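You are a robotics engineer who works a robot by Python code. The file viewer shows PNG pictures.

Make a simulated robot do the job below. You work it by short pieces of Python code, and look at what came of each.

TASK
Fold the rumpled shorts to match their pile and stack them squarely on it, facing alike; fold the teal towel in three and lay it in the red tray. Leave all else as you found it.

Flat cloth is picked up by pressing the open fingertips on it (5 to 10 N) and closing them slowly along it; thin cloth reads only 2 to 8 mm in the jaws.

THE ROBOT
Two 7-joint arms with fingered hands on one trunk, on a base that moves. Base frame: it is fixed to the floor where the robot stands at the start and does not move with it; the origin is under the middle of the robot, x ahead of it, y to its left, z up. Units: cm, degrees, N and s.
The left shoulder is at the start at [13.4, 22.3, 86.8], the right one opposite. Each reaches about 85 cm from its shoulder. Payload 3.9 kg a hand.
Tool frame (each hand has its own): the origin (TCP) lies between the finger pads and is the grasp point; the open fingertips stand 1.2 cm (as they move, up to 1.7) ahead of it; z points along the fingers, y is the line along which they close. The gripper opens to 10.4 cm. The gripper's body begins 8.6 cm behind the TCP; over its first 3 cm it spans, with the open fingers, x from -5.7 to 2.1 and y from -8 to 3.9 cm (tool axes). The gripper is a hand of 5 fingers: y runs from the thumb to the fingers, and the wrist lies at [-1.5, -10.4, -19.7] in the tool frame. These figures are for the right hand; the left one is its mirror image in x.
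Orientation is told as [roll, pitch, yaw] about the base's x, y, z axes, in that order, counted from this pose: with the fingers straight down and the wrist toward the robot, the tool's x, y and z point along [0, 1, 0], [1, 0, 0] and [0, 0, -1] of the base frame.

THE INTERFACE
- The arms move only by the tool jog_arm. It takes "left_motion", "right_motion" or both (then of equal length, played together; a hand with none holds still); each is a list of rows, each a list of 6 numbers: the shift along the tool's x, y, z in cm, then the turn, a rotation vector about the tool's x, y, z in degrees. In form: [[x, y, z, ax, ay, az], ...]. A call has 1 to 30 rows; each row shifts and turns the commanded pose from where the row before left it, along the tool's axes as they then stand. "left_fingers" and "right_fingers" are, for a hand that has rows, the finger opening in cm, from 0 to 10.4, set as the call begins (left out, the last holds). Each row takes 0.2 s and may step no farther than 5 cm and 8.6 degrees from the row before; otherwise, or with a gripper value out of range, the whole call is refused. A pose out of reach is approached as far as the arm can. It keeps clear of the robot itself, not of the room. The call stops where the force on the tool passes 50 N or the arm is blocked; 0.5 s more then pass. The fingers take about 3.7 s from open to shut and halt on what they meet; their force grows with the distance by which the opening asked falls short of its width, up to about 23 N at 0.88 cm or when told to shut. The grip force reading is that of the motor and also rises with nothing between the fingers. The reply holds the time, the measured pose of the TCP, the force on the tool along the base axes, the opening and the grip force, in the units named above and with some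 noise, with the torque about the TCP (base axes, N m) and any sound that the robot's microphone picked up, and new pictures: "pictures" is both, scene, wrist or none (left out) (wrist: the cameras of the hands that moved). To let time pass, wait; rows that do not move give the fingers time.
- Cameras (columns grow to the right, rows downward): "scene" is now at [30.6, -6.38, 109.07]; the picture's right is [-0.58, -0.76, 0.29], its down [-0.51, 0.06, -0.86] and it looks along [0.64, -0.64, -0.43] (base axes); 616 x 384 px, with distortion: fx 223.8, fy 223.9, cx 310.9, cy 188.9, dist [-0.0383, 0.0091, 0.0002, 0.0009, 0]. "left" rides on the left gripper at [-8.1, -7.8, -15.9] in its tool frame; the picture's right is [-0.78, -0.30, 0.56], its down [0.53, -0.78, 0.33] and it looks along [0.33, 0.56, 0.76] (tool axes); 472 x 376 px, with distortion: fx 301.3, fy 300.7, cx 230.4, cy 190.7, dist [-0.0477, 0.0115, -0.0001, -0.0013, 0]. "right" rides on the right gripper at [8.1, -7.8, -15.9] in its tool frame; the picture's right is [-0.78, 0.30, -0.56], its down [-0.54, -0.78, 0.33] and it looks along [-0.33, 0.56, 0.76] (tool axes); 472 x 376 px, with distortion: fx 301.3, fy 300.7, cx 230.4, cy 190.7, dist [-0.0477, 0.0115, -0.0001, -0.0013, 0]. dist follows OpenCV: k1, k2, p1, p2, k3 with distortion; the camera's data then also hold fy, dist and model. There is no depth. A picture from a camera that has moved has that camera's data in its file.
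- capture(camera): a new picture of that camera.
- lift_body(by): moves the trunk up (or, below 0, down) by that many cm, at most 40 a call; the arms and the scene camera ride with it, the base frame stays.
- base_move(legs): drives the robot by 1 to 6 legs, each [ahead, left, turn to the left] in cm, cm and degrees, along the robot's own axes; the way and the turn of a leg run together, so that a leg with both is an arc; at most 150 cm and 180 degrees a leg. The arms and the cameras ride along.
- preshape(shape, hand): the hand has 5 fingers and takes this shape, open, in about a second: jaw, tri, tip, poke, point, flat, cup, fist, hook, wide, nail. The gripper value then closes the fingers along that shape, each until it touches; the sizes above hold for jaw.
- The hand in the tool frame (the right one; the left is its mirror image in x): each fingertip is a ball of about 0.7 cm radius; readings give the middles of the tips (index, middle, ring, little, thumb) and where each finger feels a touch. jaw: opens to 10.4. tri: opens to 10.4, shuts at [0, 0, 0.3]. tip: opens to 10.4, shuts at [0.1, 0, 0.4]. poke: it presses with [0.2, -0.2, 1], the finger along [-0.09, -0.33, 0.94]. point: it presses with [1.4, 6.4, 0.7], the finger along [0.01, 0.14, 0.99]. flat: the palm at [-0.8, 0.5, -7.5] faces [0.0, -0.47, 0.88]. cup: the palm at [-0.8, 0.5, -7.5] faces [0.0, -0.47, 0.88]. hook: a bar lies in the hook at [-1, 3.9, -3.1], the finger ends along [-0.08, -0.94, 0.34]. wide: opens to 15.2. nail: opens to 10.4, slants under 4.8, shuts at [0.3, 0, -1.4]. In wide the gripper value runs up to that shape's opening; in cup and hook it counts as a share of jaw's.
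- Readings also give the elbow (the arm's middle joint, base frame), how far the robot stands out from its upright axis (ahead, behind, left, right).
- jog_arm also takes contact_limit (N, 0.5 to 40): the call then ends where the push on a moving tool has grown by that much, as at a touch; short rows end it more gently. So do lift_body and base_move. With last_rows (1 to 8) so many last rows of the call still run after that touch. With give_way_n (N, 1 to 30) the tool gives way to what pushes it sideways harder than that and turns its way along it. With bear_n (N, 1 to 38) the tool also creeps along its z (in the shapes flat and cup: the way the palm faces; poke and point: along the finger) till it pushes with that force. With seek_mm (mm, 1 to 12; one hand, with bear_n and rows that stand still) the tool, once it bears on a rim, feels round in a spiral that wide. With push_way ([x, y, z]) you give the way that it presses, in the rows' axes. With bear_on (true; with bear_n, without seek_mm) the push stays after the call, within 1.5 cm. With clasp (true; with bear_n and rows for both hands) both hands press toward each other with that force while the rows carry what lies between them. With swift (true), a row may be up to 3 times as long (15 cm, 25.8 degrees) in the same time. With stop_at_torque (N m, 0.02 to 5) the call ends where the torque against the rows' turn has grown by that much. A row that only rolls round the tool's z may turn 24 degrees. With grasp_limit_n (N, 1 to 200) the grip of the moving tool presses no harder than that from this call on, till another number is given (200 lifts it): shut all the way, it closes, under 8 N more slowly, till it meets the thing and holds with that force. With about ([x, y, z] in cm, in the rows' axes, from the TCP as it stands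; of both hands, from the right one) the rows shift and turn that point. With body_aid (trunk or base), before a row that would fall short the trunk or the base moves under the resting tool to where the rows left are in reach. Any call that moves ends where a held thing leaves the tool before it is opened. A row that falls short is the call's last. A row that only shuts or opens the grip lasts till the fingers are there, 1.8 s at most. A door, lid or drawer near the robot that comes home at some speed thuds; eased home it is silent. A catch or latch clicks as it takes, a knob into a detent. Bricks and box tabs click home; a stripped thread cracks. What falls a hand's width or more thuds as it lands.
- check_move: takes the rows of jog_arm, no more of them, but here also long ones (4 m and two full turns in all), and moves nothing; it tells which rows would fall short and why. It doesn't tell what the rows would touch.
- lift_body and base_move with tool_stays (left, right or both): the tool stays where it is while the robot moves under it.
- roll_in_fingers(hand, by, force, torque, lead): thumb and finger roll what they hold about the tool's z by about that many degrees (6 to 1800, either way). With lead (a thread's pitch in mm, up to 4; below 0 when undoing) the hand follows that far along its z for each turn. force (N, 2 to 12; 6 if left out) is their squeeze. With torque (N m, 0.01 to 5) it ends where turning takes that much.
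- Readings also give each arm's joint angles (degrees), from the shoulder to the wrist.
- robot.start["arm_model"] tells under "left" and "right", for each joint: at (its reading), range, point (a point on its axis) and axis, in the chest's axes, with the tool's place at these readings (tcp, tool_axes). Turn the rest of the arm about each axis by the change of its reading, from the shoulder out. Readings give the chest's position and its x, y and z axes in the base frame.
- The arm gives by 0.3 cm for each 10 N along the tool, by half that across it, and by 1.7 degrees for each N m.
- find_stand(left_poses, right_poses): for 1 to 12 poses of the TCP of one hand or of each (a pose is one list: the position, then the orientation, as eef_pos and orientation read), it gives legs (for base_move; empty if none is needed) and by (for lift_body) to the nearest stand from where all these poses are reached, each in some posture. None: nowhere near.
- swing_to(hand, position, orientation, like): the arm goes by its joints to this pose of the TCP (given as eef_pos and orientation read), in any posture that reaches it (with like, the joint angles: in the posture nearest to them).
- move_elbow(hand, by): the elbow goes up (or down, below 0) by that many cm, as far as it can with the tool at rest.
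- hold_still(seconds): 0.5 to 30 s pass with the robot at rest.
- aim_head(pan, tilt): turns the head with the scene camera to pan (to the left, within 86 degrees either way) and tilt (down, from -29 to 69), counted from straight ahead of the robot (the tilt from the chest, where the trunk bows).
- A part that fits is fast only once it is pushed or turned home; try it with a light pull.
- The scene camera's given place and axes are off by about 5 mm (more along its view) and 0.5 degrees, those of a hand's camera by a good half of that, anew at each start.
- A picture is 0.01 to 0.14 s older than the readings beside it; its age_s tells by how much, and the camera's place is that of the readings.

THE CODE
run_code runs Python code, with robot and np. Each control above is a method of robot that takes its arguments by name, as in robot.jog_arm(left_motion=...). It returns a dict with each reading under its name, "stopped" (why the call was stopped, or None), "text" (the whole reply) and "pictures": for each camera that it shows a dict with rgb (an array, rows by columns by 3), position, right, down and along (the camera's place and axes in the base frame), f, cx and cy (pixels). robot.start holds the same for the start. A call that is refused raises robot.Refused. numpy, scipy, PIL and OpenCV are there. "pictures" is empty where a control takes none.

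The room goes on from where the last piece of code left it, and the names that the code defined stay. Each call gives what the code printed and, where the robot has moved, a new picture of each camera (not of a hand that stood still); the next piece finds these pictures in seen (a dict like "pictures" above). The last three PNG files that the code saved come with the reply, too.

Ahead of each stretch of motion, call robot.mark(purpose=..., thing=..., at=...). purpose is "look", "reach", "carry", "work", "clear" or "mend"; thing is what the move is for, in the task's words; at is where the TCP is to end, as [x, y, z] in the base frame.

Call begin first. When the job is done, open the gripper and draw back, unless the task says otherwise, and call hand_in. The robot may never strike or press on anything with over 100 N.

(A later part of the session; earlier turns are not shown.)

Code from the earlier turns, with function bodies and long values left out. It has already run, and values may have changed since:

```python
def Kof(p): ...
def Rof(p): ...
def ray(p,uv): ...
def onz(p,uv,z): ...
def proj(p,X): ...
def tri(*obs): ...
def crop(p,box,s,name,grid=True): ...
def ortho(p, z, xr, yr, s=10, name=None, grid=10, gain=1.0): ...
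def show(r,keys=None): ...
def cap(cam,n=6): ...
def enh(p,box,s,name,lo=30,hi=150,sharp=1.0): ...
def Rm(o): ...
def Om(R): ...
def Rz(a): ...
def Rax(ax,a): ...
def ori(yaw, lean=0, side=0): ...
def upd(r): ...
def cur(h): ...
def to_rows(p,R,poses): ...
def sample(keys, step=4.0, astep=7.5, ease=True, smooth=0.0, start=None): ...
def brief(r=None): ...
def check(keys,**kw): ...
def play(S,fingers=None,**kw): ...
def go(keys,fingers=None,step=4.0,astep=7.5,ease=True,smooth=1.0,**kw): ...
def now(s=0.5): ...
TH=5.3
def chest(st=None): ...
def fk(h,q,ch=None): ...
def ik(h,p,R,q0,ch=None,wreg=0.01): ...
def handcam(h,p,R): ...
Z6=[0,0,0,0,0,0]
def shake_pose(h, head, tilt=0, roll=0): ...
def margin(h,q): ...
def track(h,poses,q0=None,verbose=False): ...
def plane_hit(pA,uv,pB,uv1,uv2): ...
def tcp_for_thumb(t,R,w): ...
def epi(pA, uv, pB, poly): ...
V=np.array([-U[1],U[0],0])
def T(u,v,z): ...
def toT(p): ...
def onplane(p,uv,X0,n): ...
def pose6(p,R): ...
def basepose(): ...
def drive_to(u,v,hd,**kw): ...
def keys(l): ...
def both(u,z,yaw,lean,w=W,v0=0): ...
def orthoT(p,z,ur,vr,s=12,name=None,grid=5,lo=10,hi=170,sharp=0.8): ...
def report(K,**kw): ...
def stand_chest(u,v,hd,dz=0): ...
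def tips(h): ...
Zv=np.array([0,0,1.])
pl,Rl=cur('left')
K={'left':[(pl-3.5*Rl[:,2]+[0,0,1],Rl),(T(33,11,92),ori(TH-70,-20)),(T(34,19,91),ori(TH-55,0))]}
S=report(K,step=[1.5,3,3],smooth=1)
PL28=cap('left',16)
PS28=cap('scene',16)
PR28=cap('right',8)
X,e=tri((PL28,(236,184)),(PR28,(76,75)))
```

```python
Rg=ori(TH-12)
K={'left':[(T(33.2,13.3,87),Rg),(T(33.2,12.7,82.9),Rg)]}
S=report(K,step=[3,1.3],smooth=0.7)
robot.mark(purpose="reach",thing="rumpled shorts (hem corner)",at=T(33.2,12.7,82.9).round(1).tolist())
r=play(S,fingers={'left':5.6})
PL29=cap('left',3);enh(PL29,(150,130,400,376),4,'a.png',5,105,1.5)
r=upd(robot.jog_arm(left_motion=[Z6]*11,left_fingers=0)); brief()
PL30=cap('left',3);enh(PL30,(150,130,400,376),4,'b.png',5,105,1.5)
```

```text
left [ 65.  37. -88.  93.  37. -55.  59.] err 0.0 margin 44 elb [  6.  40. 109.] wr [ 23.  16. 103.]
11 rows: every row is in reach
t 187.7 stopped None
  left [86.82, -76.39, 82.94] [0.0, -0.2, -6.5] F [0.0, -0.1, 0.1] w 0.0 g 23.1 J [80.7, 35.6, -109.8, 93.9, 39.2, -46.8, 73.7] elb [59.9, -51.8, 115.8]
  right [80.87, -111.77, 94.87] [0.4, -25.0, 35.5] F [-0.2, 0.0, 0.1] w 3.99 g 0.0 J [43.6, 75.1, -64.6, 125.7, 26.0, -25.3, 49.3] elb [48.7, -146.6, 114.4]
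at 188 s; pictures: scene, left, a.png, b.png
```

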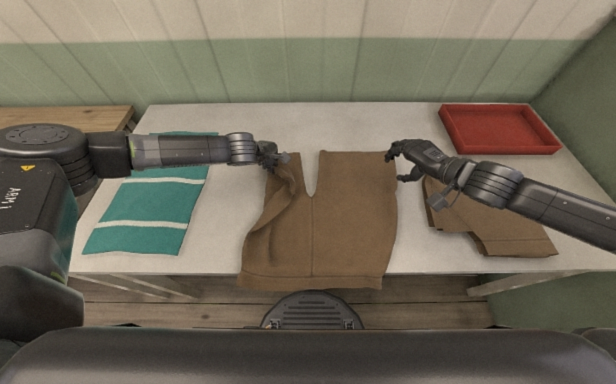

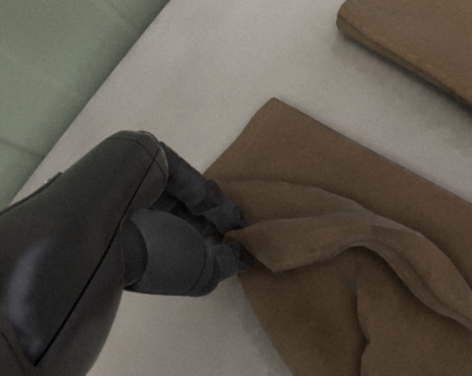

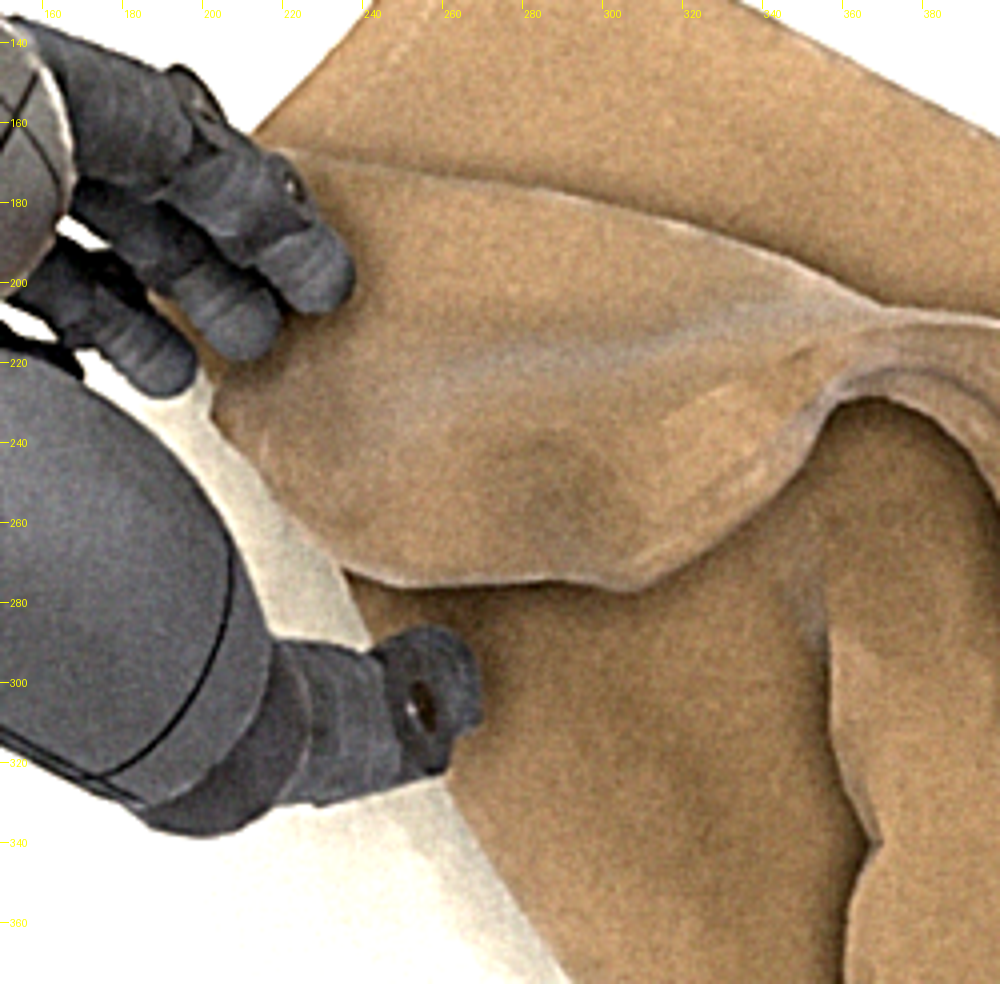

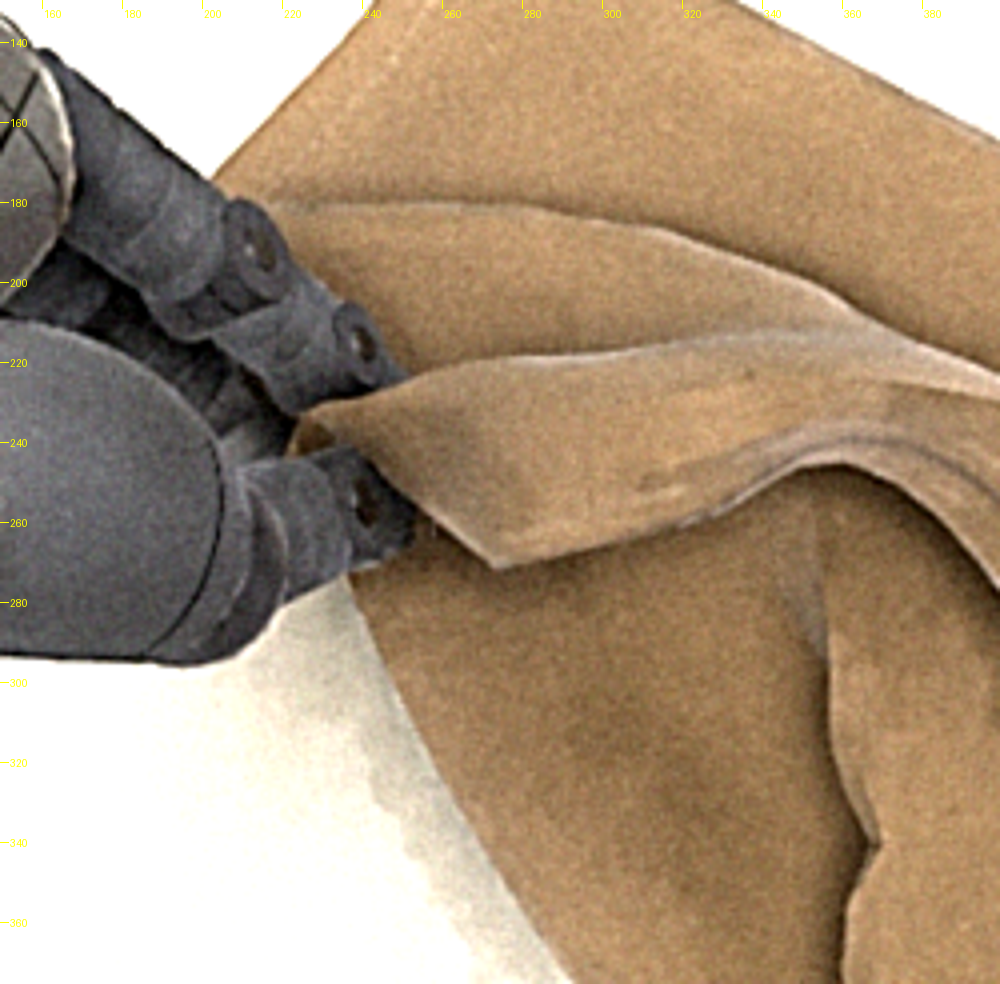

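```python
K={'left':[(T(34.5,15,87),ori(TH-25,5)),(T(38.5,23.5,86.5),ori(TH-50,12)),(T(40.5,27.3,83),ori(TH-58,15))]}
S=report(K,step=2.5,smooth=1)
robot.mark(purpose="work",thing="rumpled shorts (spread the hem corner flat)",at=T(40.5,27.3,83).round(1).tolist())
r=play(S); brief()
PS31=cap('scene',10);PL31=cap('left',5)
orthoT(PS31,80.4,(-10,55),(-40,40),s=15,name='a.png')
enh(PL31,(150,100,472,376),4,'b.png',5,115,1.5)
```

```text
left [ 57.  38. -60.  45. 118. -54. -78.] err 0.0 margin 40 elb [  4.  41. 107.] wr [34. 41. 99.]
10 rows: every row is in reach
t 190.4 stopped None
  left [92.67, -61.11, 82.98] [-0.2, -15.0, -52.6] F [-0.7, -0.8, -0.2] w 0.0 g 22.9 J [63.5, 40.3, -78.1, 45.8, 135.1, -49.5, -82.4] elb [56.1, -50.0, 109.5]
  right [80.87, -111.72, 94.87] [0.4, -25.0, 35.5] F [-0.2, -0.2, 0.1] w 3.99 g 0.0 J [43.8, 75.2, -64.7, 125.8, 26.1, -25.4, 49.3] elb [48.7, -146.6, 114.4]
at 191 s; pictures: scene, left, a.png, b.png
```

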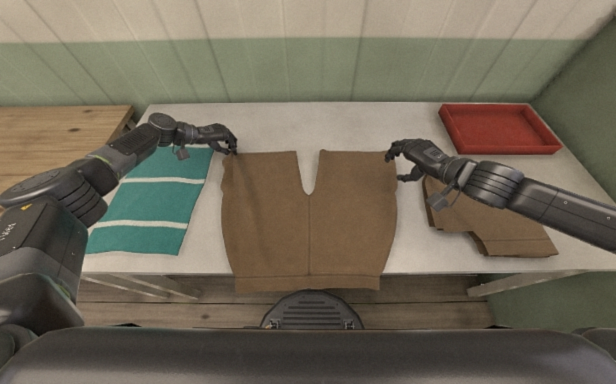

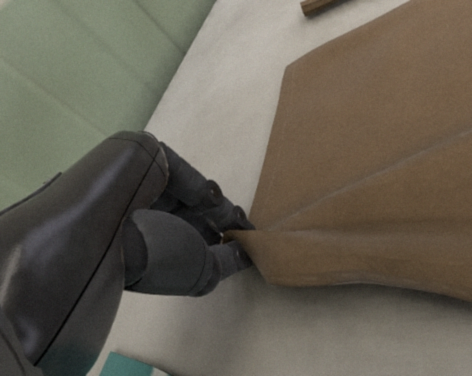

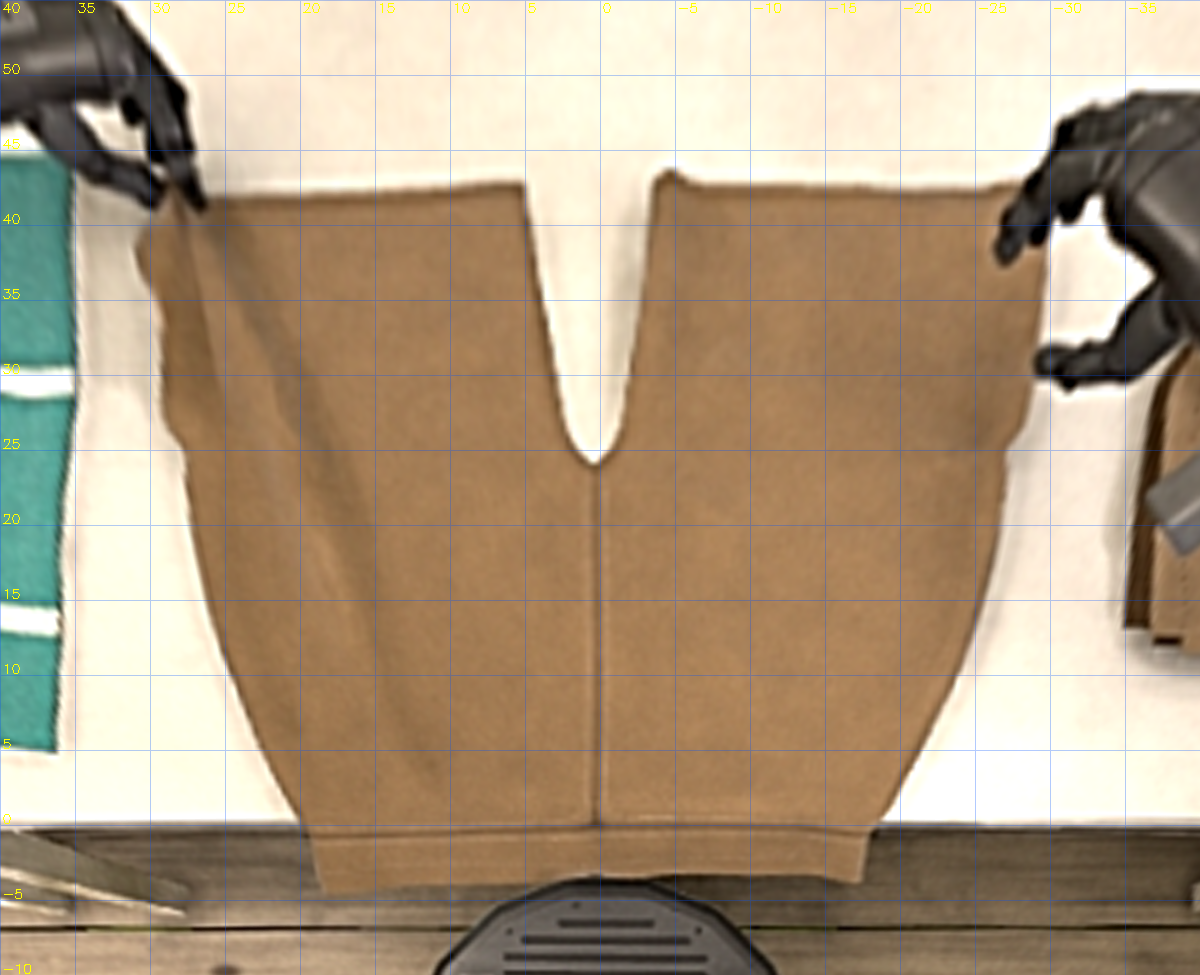

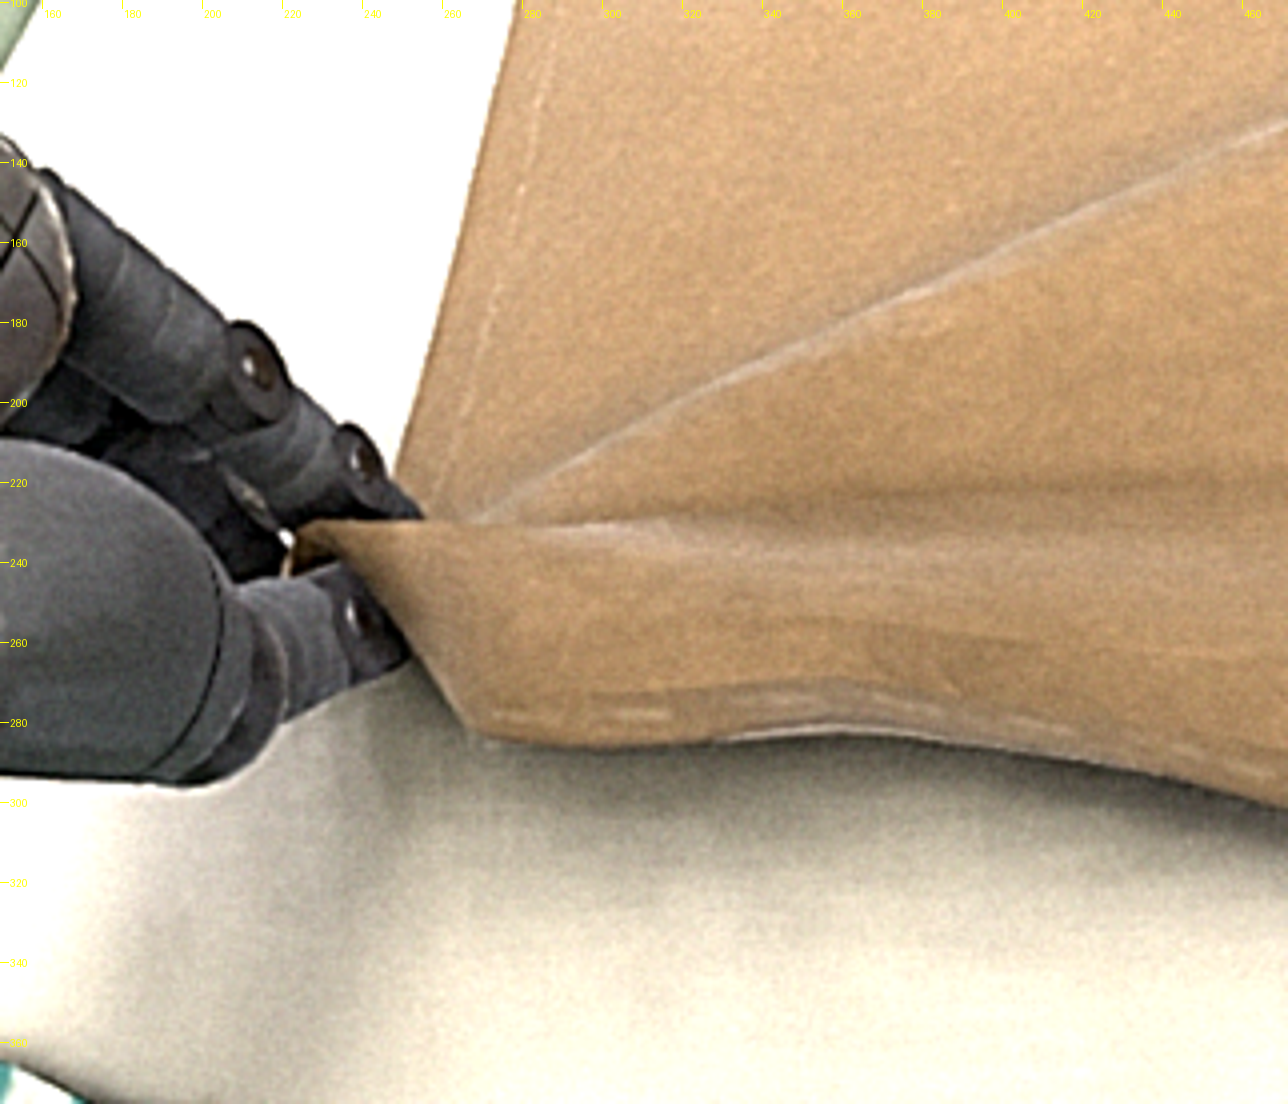

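```python
def oriT(yaw,lean=0,tilt=0):
    # yaw relative to the table; tilt: about the table's v axis, fingers pointing forward if >0
    return Rax(V,-tilt)@ori(TH+yaw,lean)
def emu(K,u,v,hd):
    b,h=basepose(); M=Rz(h-hd); return {k:[(b+M@(np.array(p)-T(u,v,0)),M@R) for p,R in l] for k,l in K.items()}
print(toT(tri((PL31,(284,66)),(PS31,(296.5,151)))[0]))
for ub,v0,v1 in((-19.5,-13,12),(-19.5,-16,9),(-21,-13,12)):
    d=v1-v0
    start={'left':[(T(38,-20,92),oriT(-65,0,25)),(T(40.3,-27.5,81.2),oriT(-65,0,25)),(T(40.3,-12,100),oriT(-70,15,25))],
           'right':[(T(0,-22,88),oriT(80,25,0)),(T(-2.2,-15.5,79.5),oriT(90,35,15)),(T(-2,-12,90),oriT(90,15,0))]}
    end={'left':[(T(39.5,28.5-d,83),oriT(-75,30,15))],'right':[(T(-2,16.5-d,82),oriT(90,-15,0))]}
    K=emu({h:start[h]+end[h] for h in start},ub,v0,TH)
    print(ub,v0,v1);S=report(K)
```

```text
[43.55  4.83 80.04]
-19.5 -13 12
left [  45.   25.  -36.   44.  117.  -64. -109.] err 0.0 margin 19 elb [  4.  35. 101.] wr [33. 34. 94.]
right [ 50.  18. -93. 125.  44. -77.  15.] err 0.0 margin 3 elb [  5. -31. 101.] wr [ -1.  -1. 104.]
26 rows: every row is in reach
-19.5 -16 9
left [  47.   27.  -35.   40.  118.  -68. -111.] err 0.0 margin 26 elb [  4.  36. 101.] wr [33. 37. 94.]
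right [ 51.  12. -94. 120.  44. -78.  16.] err 0.0 margin 5 elb [  6. -28. 100.] wr [ -1.   2. 104.]
25 rows: every row is in reach
-21 -13 12
left [  49.   22.  -35.   36.  116.  -66. -112.] err 0.0 margin 16 elb [  6.  33. 102.] wr [35. 34. 94.]
right [ 54.  18. -94. 123.  46. -74.  14.] err 0.0 margin 5 elb [  7. -31. 102.] wr [  1.  -1. 104.]
26 rows: every row is in reach
at 191 s; pictures: scene
```

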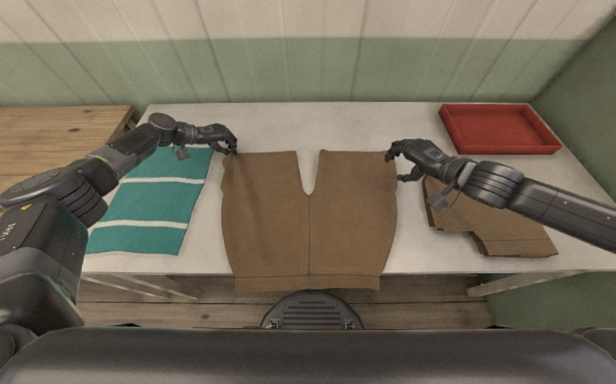

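```python
for ub,vb,hd in((-19.5,0,0),(-19,2,-10),(-19,4,-20),(-18,6,-30),(-17,0,-10),(-19,-3,-10)):
    K={'left':[(T(38,-18,92),oriT(-65,0,35)),(T(40.3,-27.5,81.2),oriT(-65,0,35)),(T(40.3,0,102),oriT(-70,15,30)),(T(39.5,28.5,83),oriT(-75,30,25))],
           'right':[(T(0,-22,88),oriT(75,25,0)),(T(-2.2,-15.5,79.5),oriT(80,35,10)),(T(-2,0,93),oriT(80,15,0)),(T(-2,16.5,82),oriT(80,-5,0))]}
    print(ub,vb,hd);S=report(emu(K,ub,vb,TH+hd))
```

```text
-19.5 0 0
left [  51.   28.  -29.   22.  120.  -80. -132.] err 1.9 margin 0 elb [  5.  37. 104.] wr [32. 46. 92.]
right [ 28.   2. -78. 112.  24. -82.   9.] err 2.0 margin 0 elb [ -3. -21.  92.] wr [ -2.   7. 103.]
35 rows: left hand would fall short: row 14, 15 (row 14: joint 2 at its end (1 is at the shoulder); short by 2.8 cm and 0.0 degrees; another posture of the arm reaches the last pose; with body_aid the robot looks for a place from which the rows are in reach) | right hand would fall short: row 20, 21, 22, 23, 24 (row 20: joint 4 at its end (1 is at the shoulder); short by 1.9 cm and 2.0 degrees; another posture of the arm reaches the last pose; with body_aid the robot looks for a place from which the rows are in reach)
-19 2 -10
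left [  65.   55. -110.   51.   22.   61.   26.] err 0.6 margin 0 elb [ -0.  48. 112.] wr [22. 52. 92.]
right [ 32.   1. -84. 112.  30. -79.   6.] err 0.4 margin 0 elb [ -2. -21.  93.] wr [ -4.   8. 103.]
32 rows: left hand would fall short: row 13 (row 13: the arm is stretched; short by 0.9 cm and 0.0 degrees; another posture of the arm reaches the last pose; with body_aid the robot looks for a place from which the rows are in reach) | right hand would fall short: row 21, 22 (row 21: joint 4 at its end (1 is at the shoulder); short by 1.8 cm and 2.0 degrees; another posture of the arm reaches the last pose; with body_aid the robot looks for a place from which the rows are in reach)
-19 4 -20
left [  59.   70. -106.   65.   27.   55.   19.] err 0.0 margin 12 elb [ -8.  52. 114.] wr [13. 57. 92.]
right [ 34.  -1. -88. 112.  35. -77.   1.] err 0.0 margin 4 elb [ -0. -20.  94.] wr [ -5.   9. 103.]
31 rows: every row is in reach
-18 6 -30
left [ 11.  82. -59.  77.  29.  51.  12.] err 0.0 margin 28 elb [-16.  54. 115.] wr [ 3. 60. 92.]
right [ 36.  -1. -92. 113.  40. -77.  -4.] err 0.0 margin 9 elb [  0. -20.  94.] wr [ -7.   9. 103.]
33 rows: every row is in reach
-17 0 -10
left [  23.   45.  -15.   55.  127.  -70. -123.] err 0.0 margin 11 elb [ -8.  45. 100.] wr [20. 54. 92.]
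right [ 29.  -3. -86. 111.  26. -81.   8.] err 1.3 margin 0 elb [ -3. -19.  93.] wr [ -6.  10. 103.]
32 rows: right hand would fall short: row 20, 21, 22, 23, 25, 26, 27, 28, 29, 30 (row 20: joint 4 at its end (1 is at the shoulder); short by 2.4 cm and 3.0 degrees; another posture of the arm reaches the last pose; with body_aid the robot looks for a place from which the rows are in reach)
-19 -3 -10
left [  33.   43.  -16.   40.  125.  -78. -128.] err 0.0 margin 14 elb [ -4.  44. 102.] wr [22. 57. 92.]
right [ 33.  -8. -86. 103.  29. -78.   8.] err 0.1 margin 1 elb [ -2. -16.  94.] wr [ -5.  13. 103.]
31 rows: every row is in reach
at 191 s; pictures: scene
```

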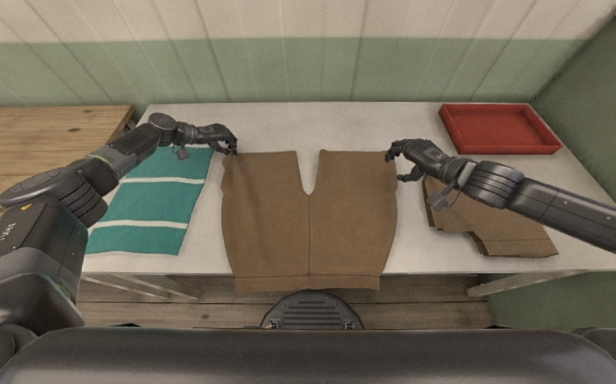

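```python
pl,Rl=cur('left')
robot.mark(purpose="clear",thing="rumpled shorts (hem corner)",at=T(38,22,93).round(1).tolist())
r=upd(robot.jog_arm(left_motion=to_rows(pl,Rl,[(pl-0.3*k*Zv-0.1*k*V,Rl) for k in(1,2,3,3)]),left_fingers=3.5))
K={'left':[(T(43,27.5,82.6),Rl),(T(43.3,27.5,86),Rl),(T(37,20,94),oriT(-50,5,20))]}
S=report(K,step=[1.2,2,3.5],smooth=0.8)
r=play(S); brief()
PS32=cap('scene',12);PL32=cap('left',5);PR32=cap('right',5)
orthoT(PS32,80.4,(-10,55),(-40,40),s=15,name='a.png')
```

```text
left [ 59.  54. -66.  96.  70. -32. -17.] err 0.0 margin 29 elb [ -0.  48. 111.] wr [ 24.  30. 109.]
9 rows: every row is in reach
t 194.9 stopped None
  left [89.85, -68.6, 94.11] [15.9, -17.6, -47.8] F [-0.1, 0.0, 0.1] w 3.67 g 0.1 J [92.7, 54.4, -113.9, 96.3, 70.9, -11.6, 1.3] elb [52.6, -44.4, 121.1]
  right [80.85, -111.7, 94.87] [0.4, -25.0, 35.5] F [-0.2, -0.3, 0.3] w 3.99 g 0.0 J [43.8, 75.2, -64.7, 125.8, 26.1, -25.4, 49.3] elb [48.7, -146.6, 114.4]
at 195 s; pictures: scene, left, a.png
```

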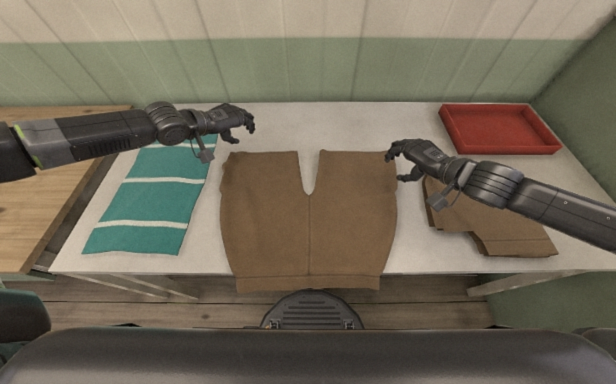

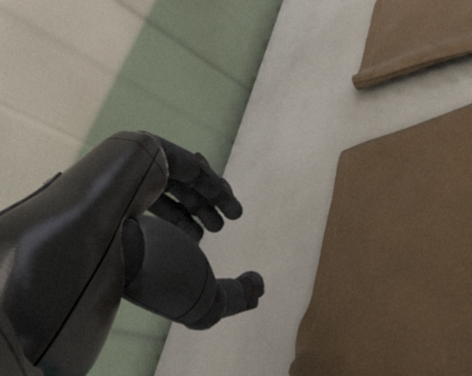

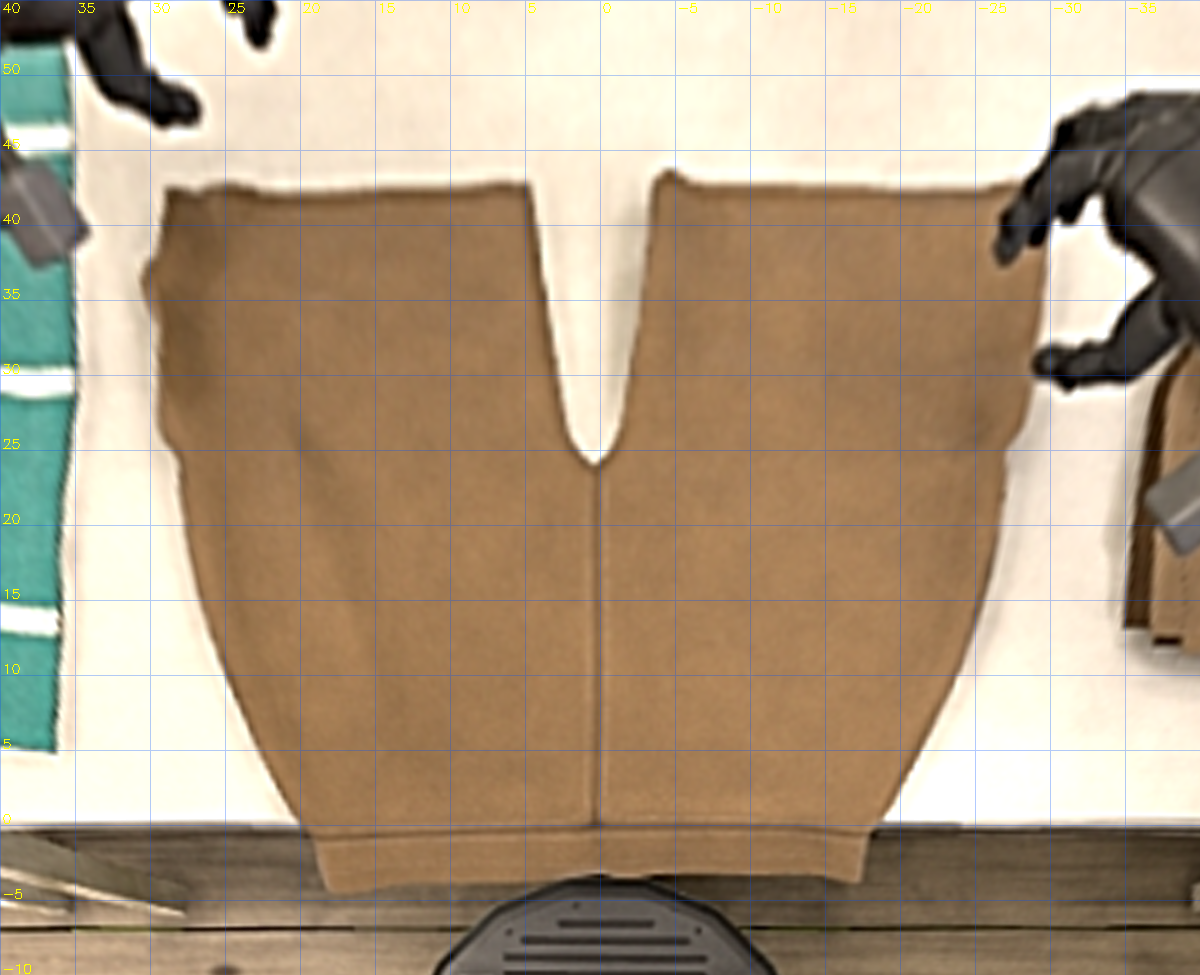

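```python
robot.mark(purpose="reach",thing="shorts (right hem and waist corners, for the leg-on-leg fold)",at=T(40.3,-27.5,81.2).round(1).tolist())
r=drive_to(-19,3,TH-22)
r=upd(robot.aim_head(pan=15,tilt=58))
K={'left':[(T(38.5,-24.5,88),oriT(-68,0,32))],'right':[(T(-2.5,-23,85),oriT(80,30,10))]}
S=report(K)
K2={'left':K['left']+[(T(40.3,-27.5,81.2),oriT(-68,0,32)),(T(40.3,0,102),oriT(-70,15,30)),(T(39.5,28.5,83),oriT(-75,30,25))],
    'right':K['right']+[(T(-2.2,-15.5,79.5),oriT(80,35,10)),(T(-2,0,92),oriT(80,15,0)),(T(-2,16.5,82),oriT(80,-5,0))]}
report(K2);brief()
```

```text
base [-19.55   3.51] -16.5 None
left [ 67.   8. -84.  66.  20. -44.  25.] err 0.0 margin 31 elb [ 19.  15. 108.] wr [ 26. -14. 103.]
right [  62.   73. -106.  109.  -21.   48.   48.] err 0.0 margin 19 elb [-29. -50. 115.] wr [ -6. -42.  96.]
12 rows: every row is in reach
left [  56.   72. -104.   64.   28.   57.   18.] err 0.0 margin 21 elb [ 10.  49. 114.] wr [31. 47. 92.]
right [  77.  -14. -119.  109.   47.  -45.   40.] err 0.0 margin 7 elb [  5. -20. 113.] wr [ -2.   8. 103.]
31 rows: every row is in reach
t 197.7 stopped None
  left [95.63, -86.99, 94.01] [15.9, -17.5, -69.5] F [-0.1, 0.1, 0.0] w 3.67 g 0.1 J [92.4, 54.5, -113.6, 96.2, 70.5, -11.7, 1.5] elb [70.0, -50.8, 121.0]
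  right [71.38, -123.73, 94.89] [0.3, -25.0, 13.9] F [-0.4, -0.1, 0.1] w 3.99 g 0.2 J [43.8, 75.2, -64.7, 125.8, 26.1, -25.4, 49.3] elb [28.6, -144.3, 114.4]
at 198 s; pictures: scene, right, left
```

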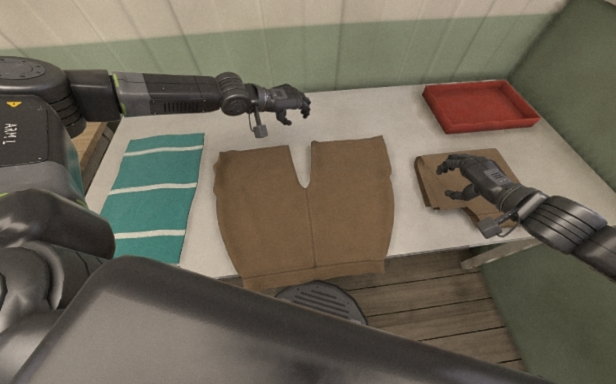

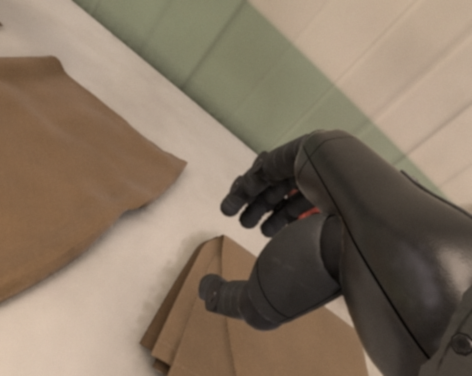

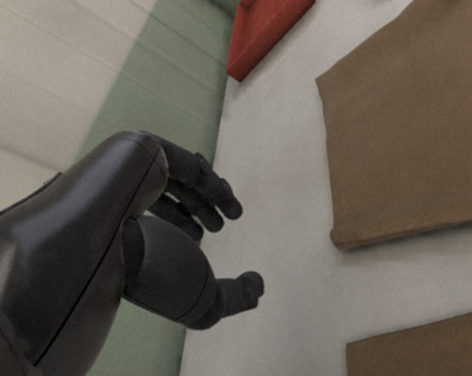

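```python
PS33=cap('scene',10);PL33=cap('left',8);PR33=cap('right',16)
enh(PR33,(120,220,300,376),7,'a.png',5,130,1.5)
enh(PR33,(60,100,220,260),7,'b.png',5,170,1.0)
X,e=tri((PL33,(315.5,79.5)),(PR33,(186.5,163)),(PS33,(382.5,135.5)));print(toT(X),e)
X,e=tri((PL33,(315.5,79.5)),(PR33,(186.5,163)));print(toT(X),e)
X,e=tri((PL33,(337,249)),(PR33,(53,56)));print(toT(X),e)
orthoT(PS33,80.4,(-10,55),(-40,40),s=15,name='c.png')
```

```text
[ 42.35 -29.11  81.8 ] [2.9, 2.3, 1.8]
[ 42.66 -28.86  81.89] [0.3, 0.3]
[42.49 -3.19 81.82] [4.5, 2.9]
at 198 s; pictures: a.png, b.png, c.png
```

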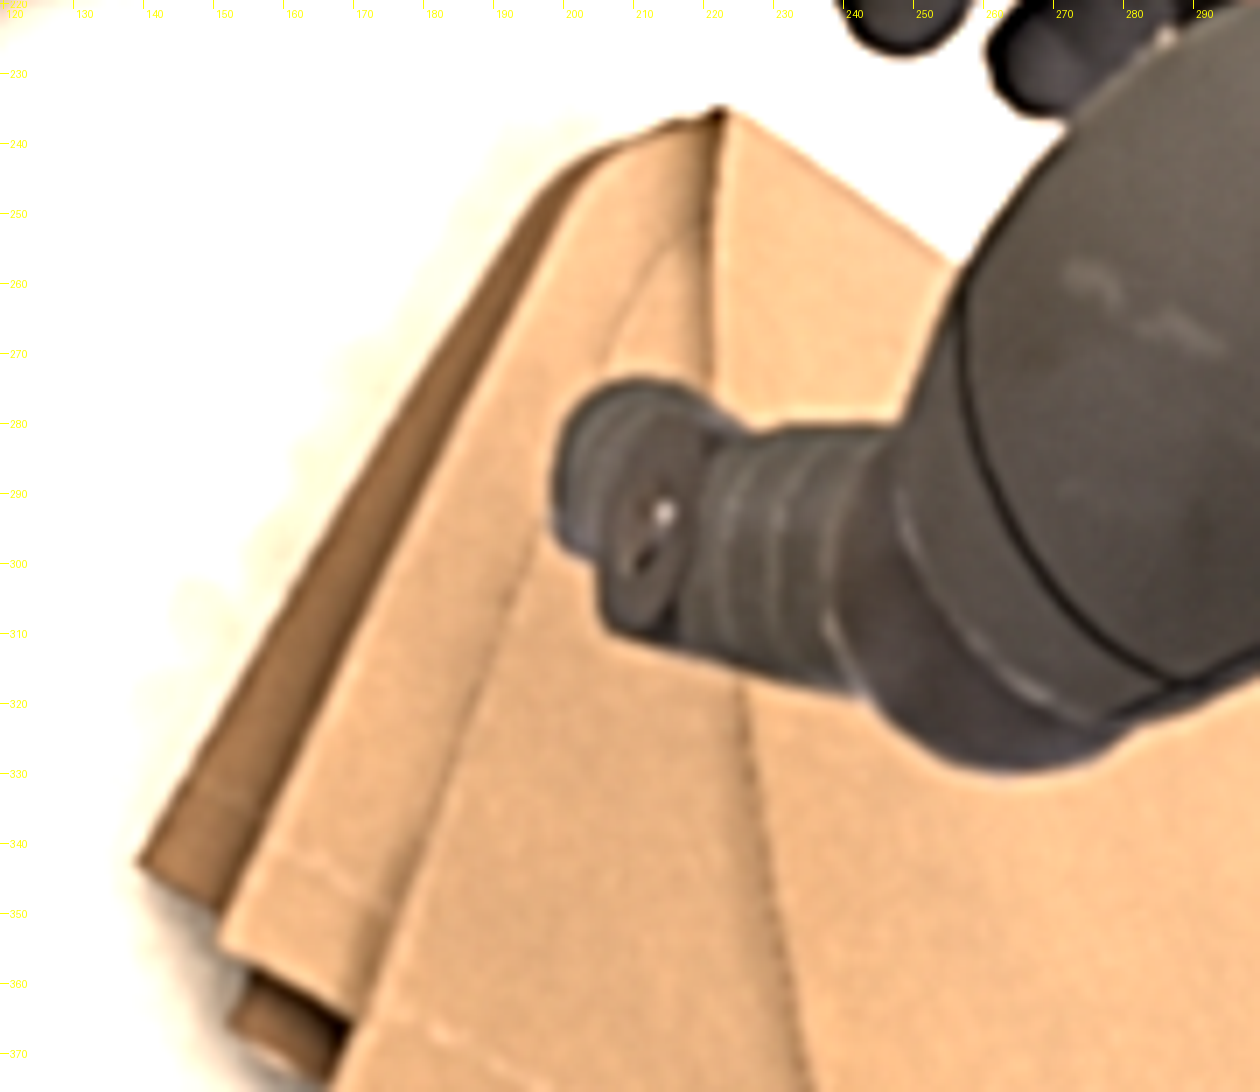

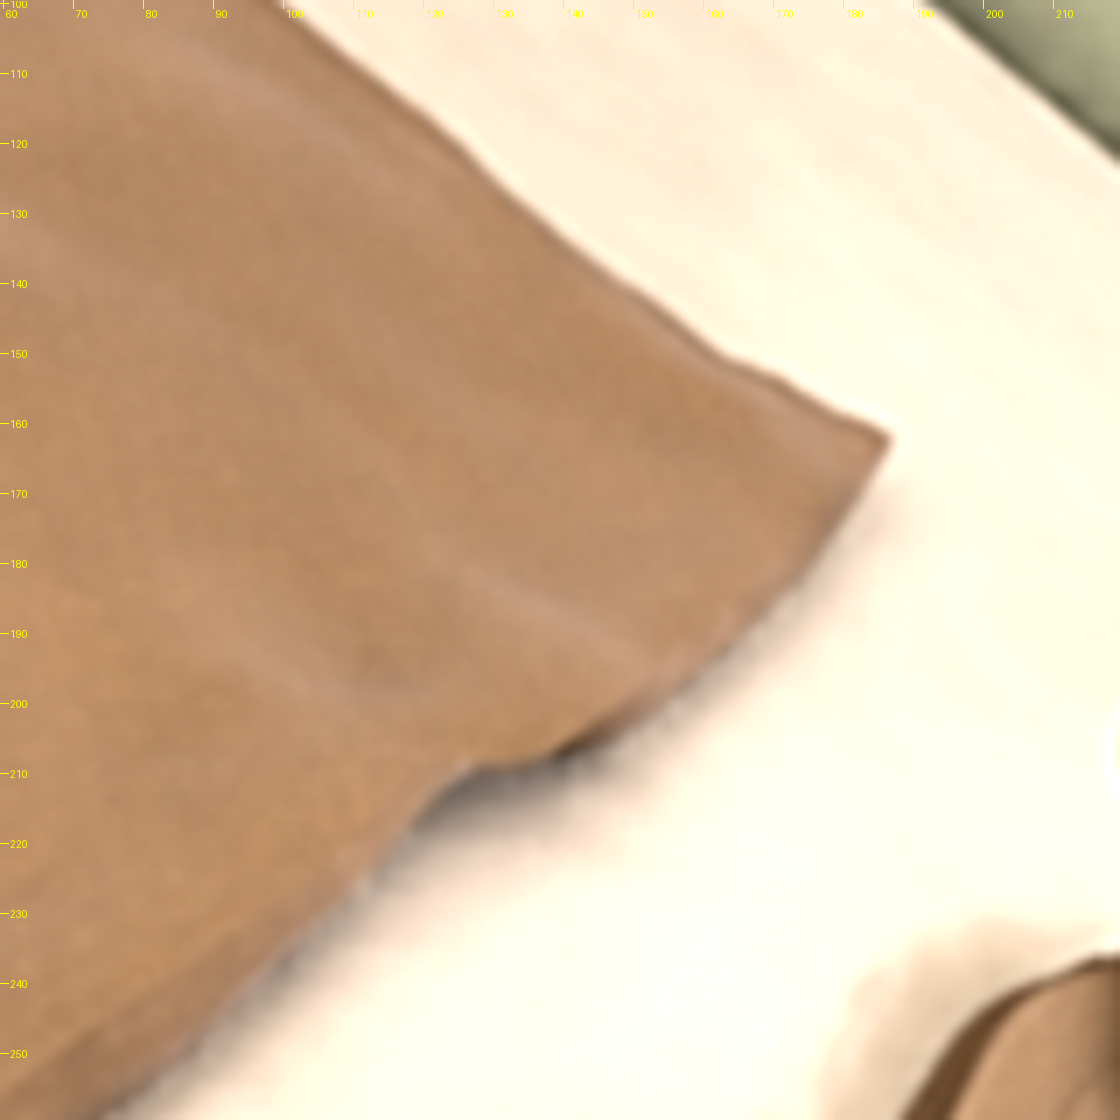

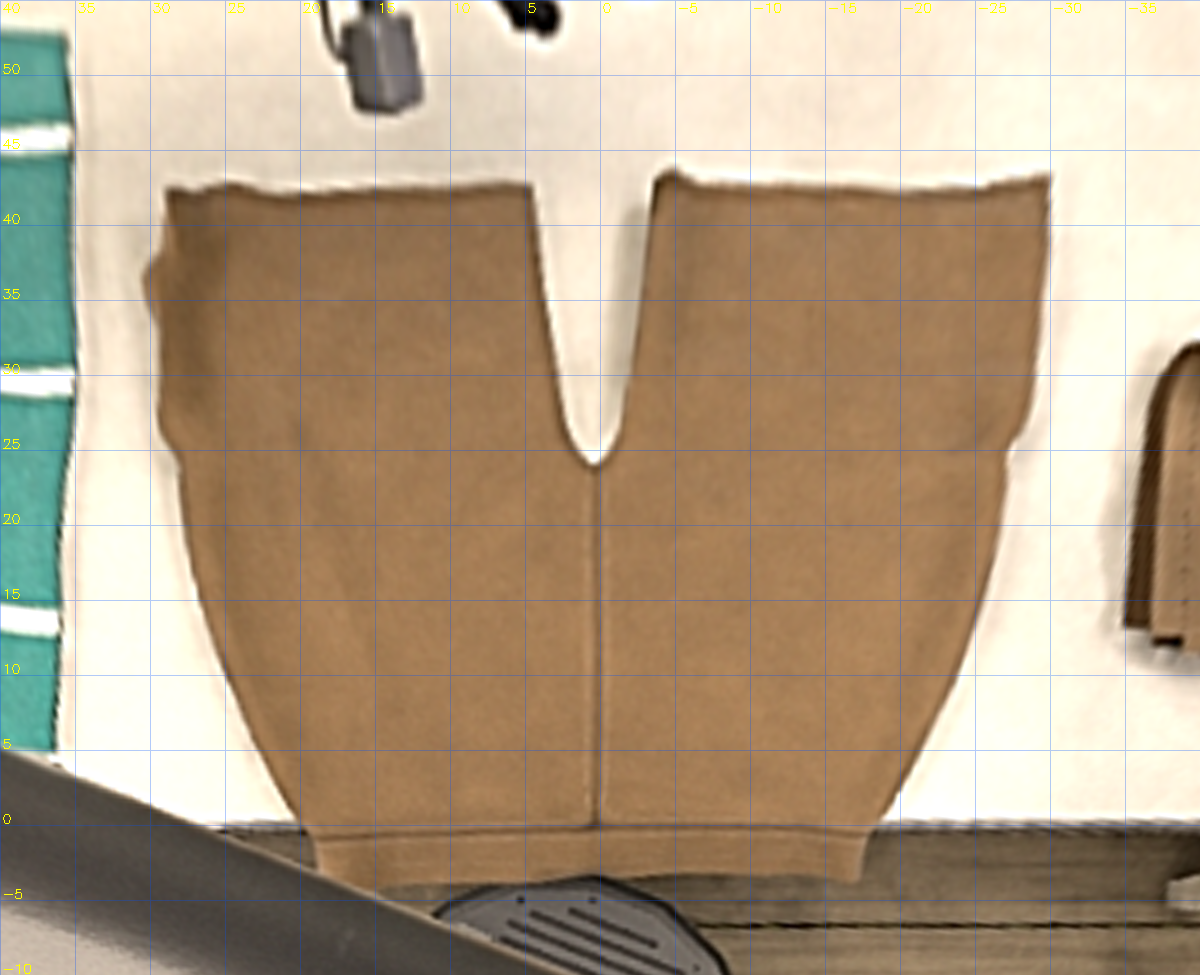

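```python
K={'left':[(T(39.5,-26.5,86),oriT(-66,0,32))],'right':[(T(-2.5,-22,84),oriT(80,30,10))]}
S=report(K,smooth=0)
r=play(S,fingers={'left':4.2,'right':4.0}); brief()
PS34=cap('scene',6);PL34=cap('left',8);PR34=cap('right',8)
enh(PR34,(40,60,340,376),4,'a.png',5,150,1.0)
enh(PL34,(150,100,472,376),4,'b.png',5,125,1.0)
```

```text
left [ 65.   2. -83.  55.  17. -39.  26.] err 0.0 margin 25 elb [ 17.  12. 107.] wr [ 27. -16. 101.]
right [  60.   71. -106.  109.  -21.   46.   47.] err 0.0 margin 19 elb [-28. -50. 115.] wr [ -6. -41.  95.]
12 rows: every row is in reach
t 201.6 stopped None
  left [96.6, -114.85, 86.02] [29.8, -12.5, -64.2] F [-0.4, -0.2, -0.4] w 4.16 g 0.1 J [69.5, 3.0, -91.8, 56.7, 19.5, -38.4, 33.8] elb [72.2, -78.4, 109.2]
  right [54.35, -114.08, 83.98] [-11.5, -31.4, 90.8] F [-0.6, 0.0, 0.0] w 3.99 g 0.0 J [79.4, 68.0, -129.5, 109.5, -8.2, 42.6, 35.9] elb [34.4, -144.5, 117.2]
at 202 s; pictures: scene, right, left, a.png, b.png
```

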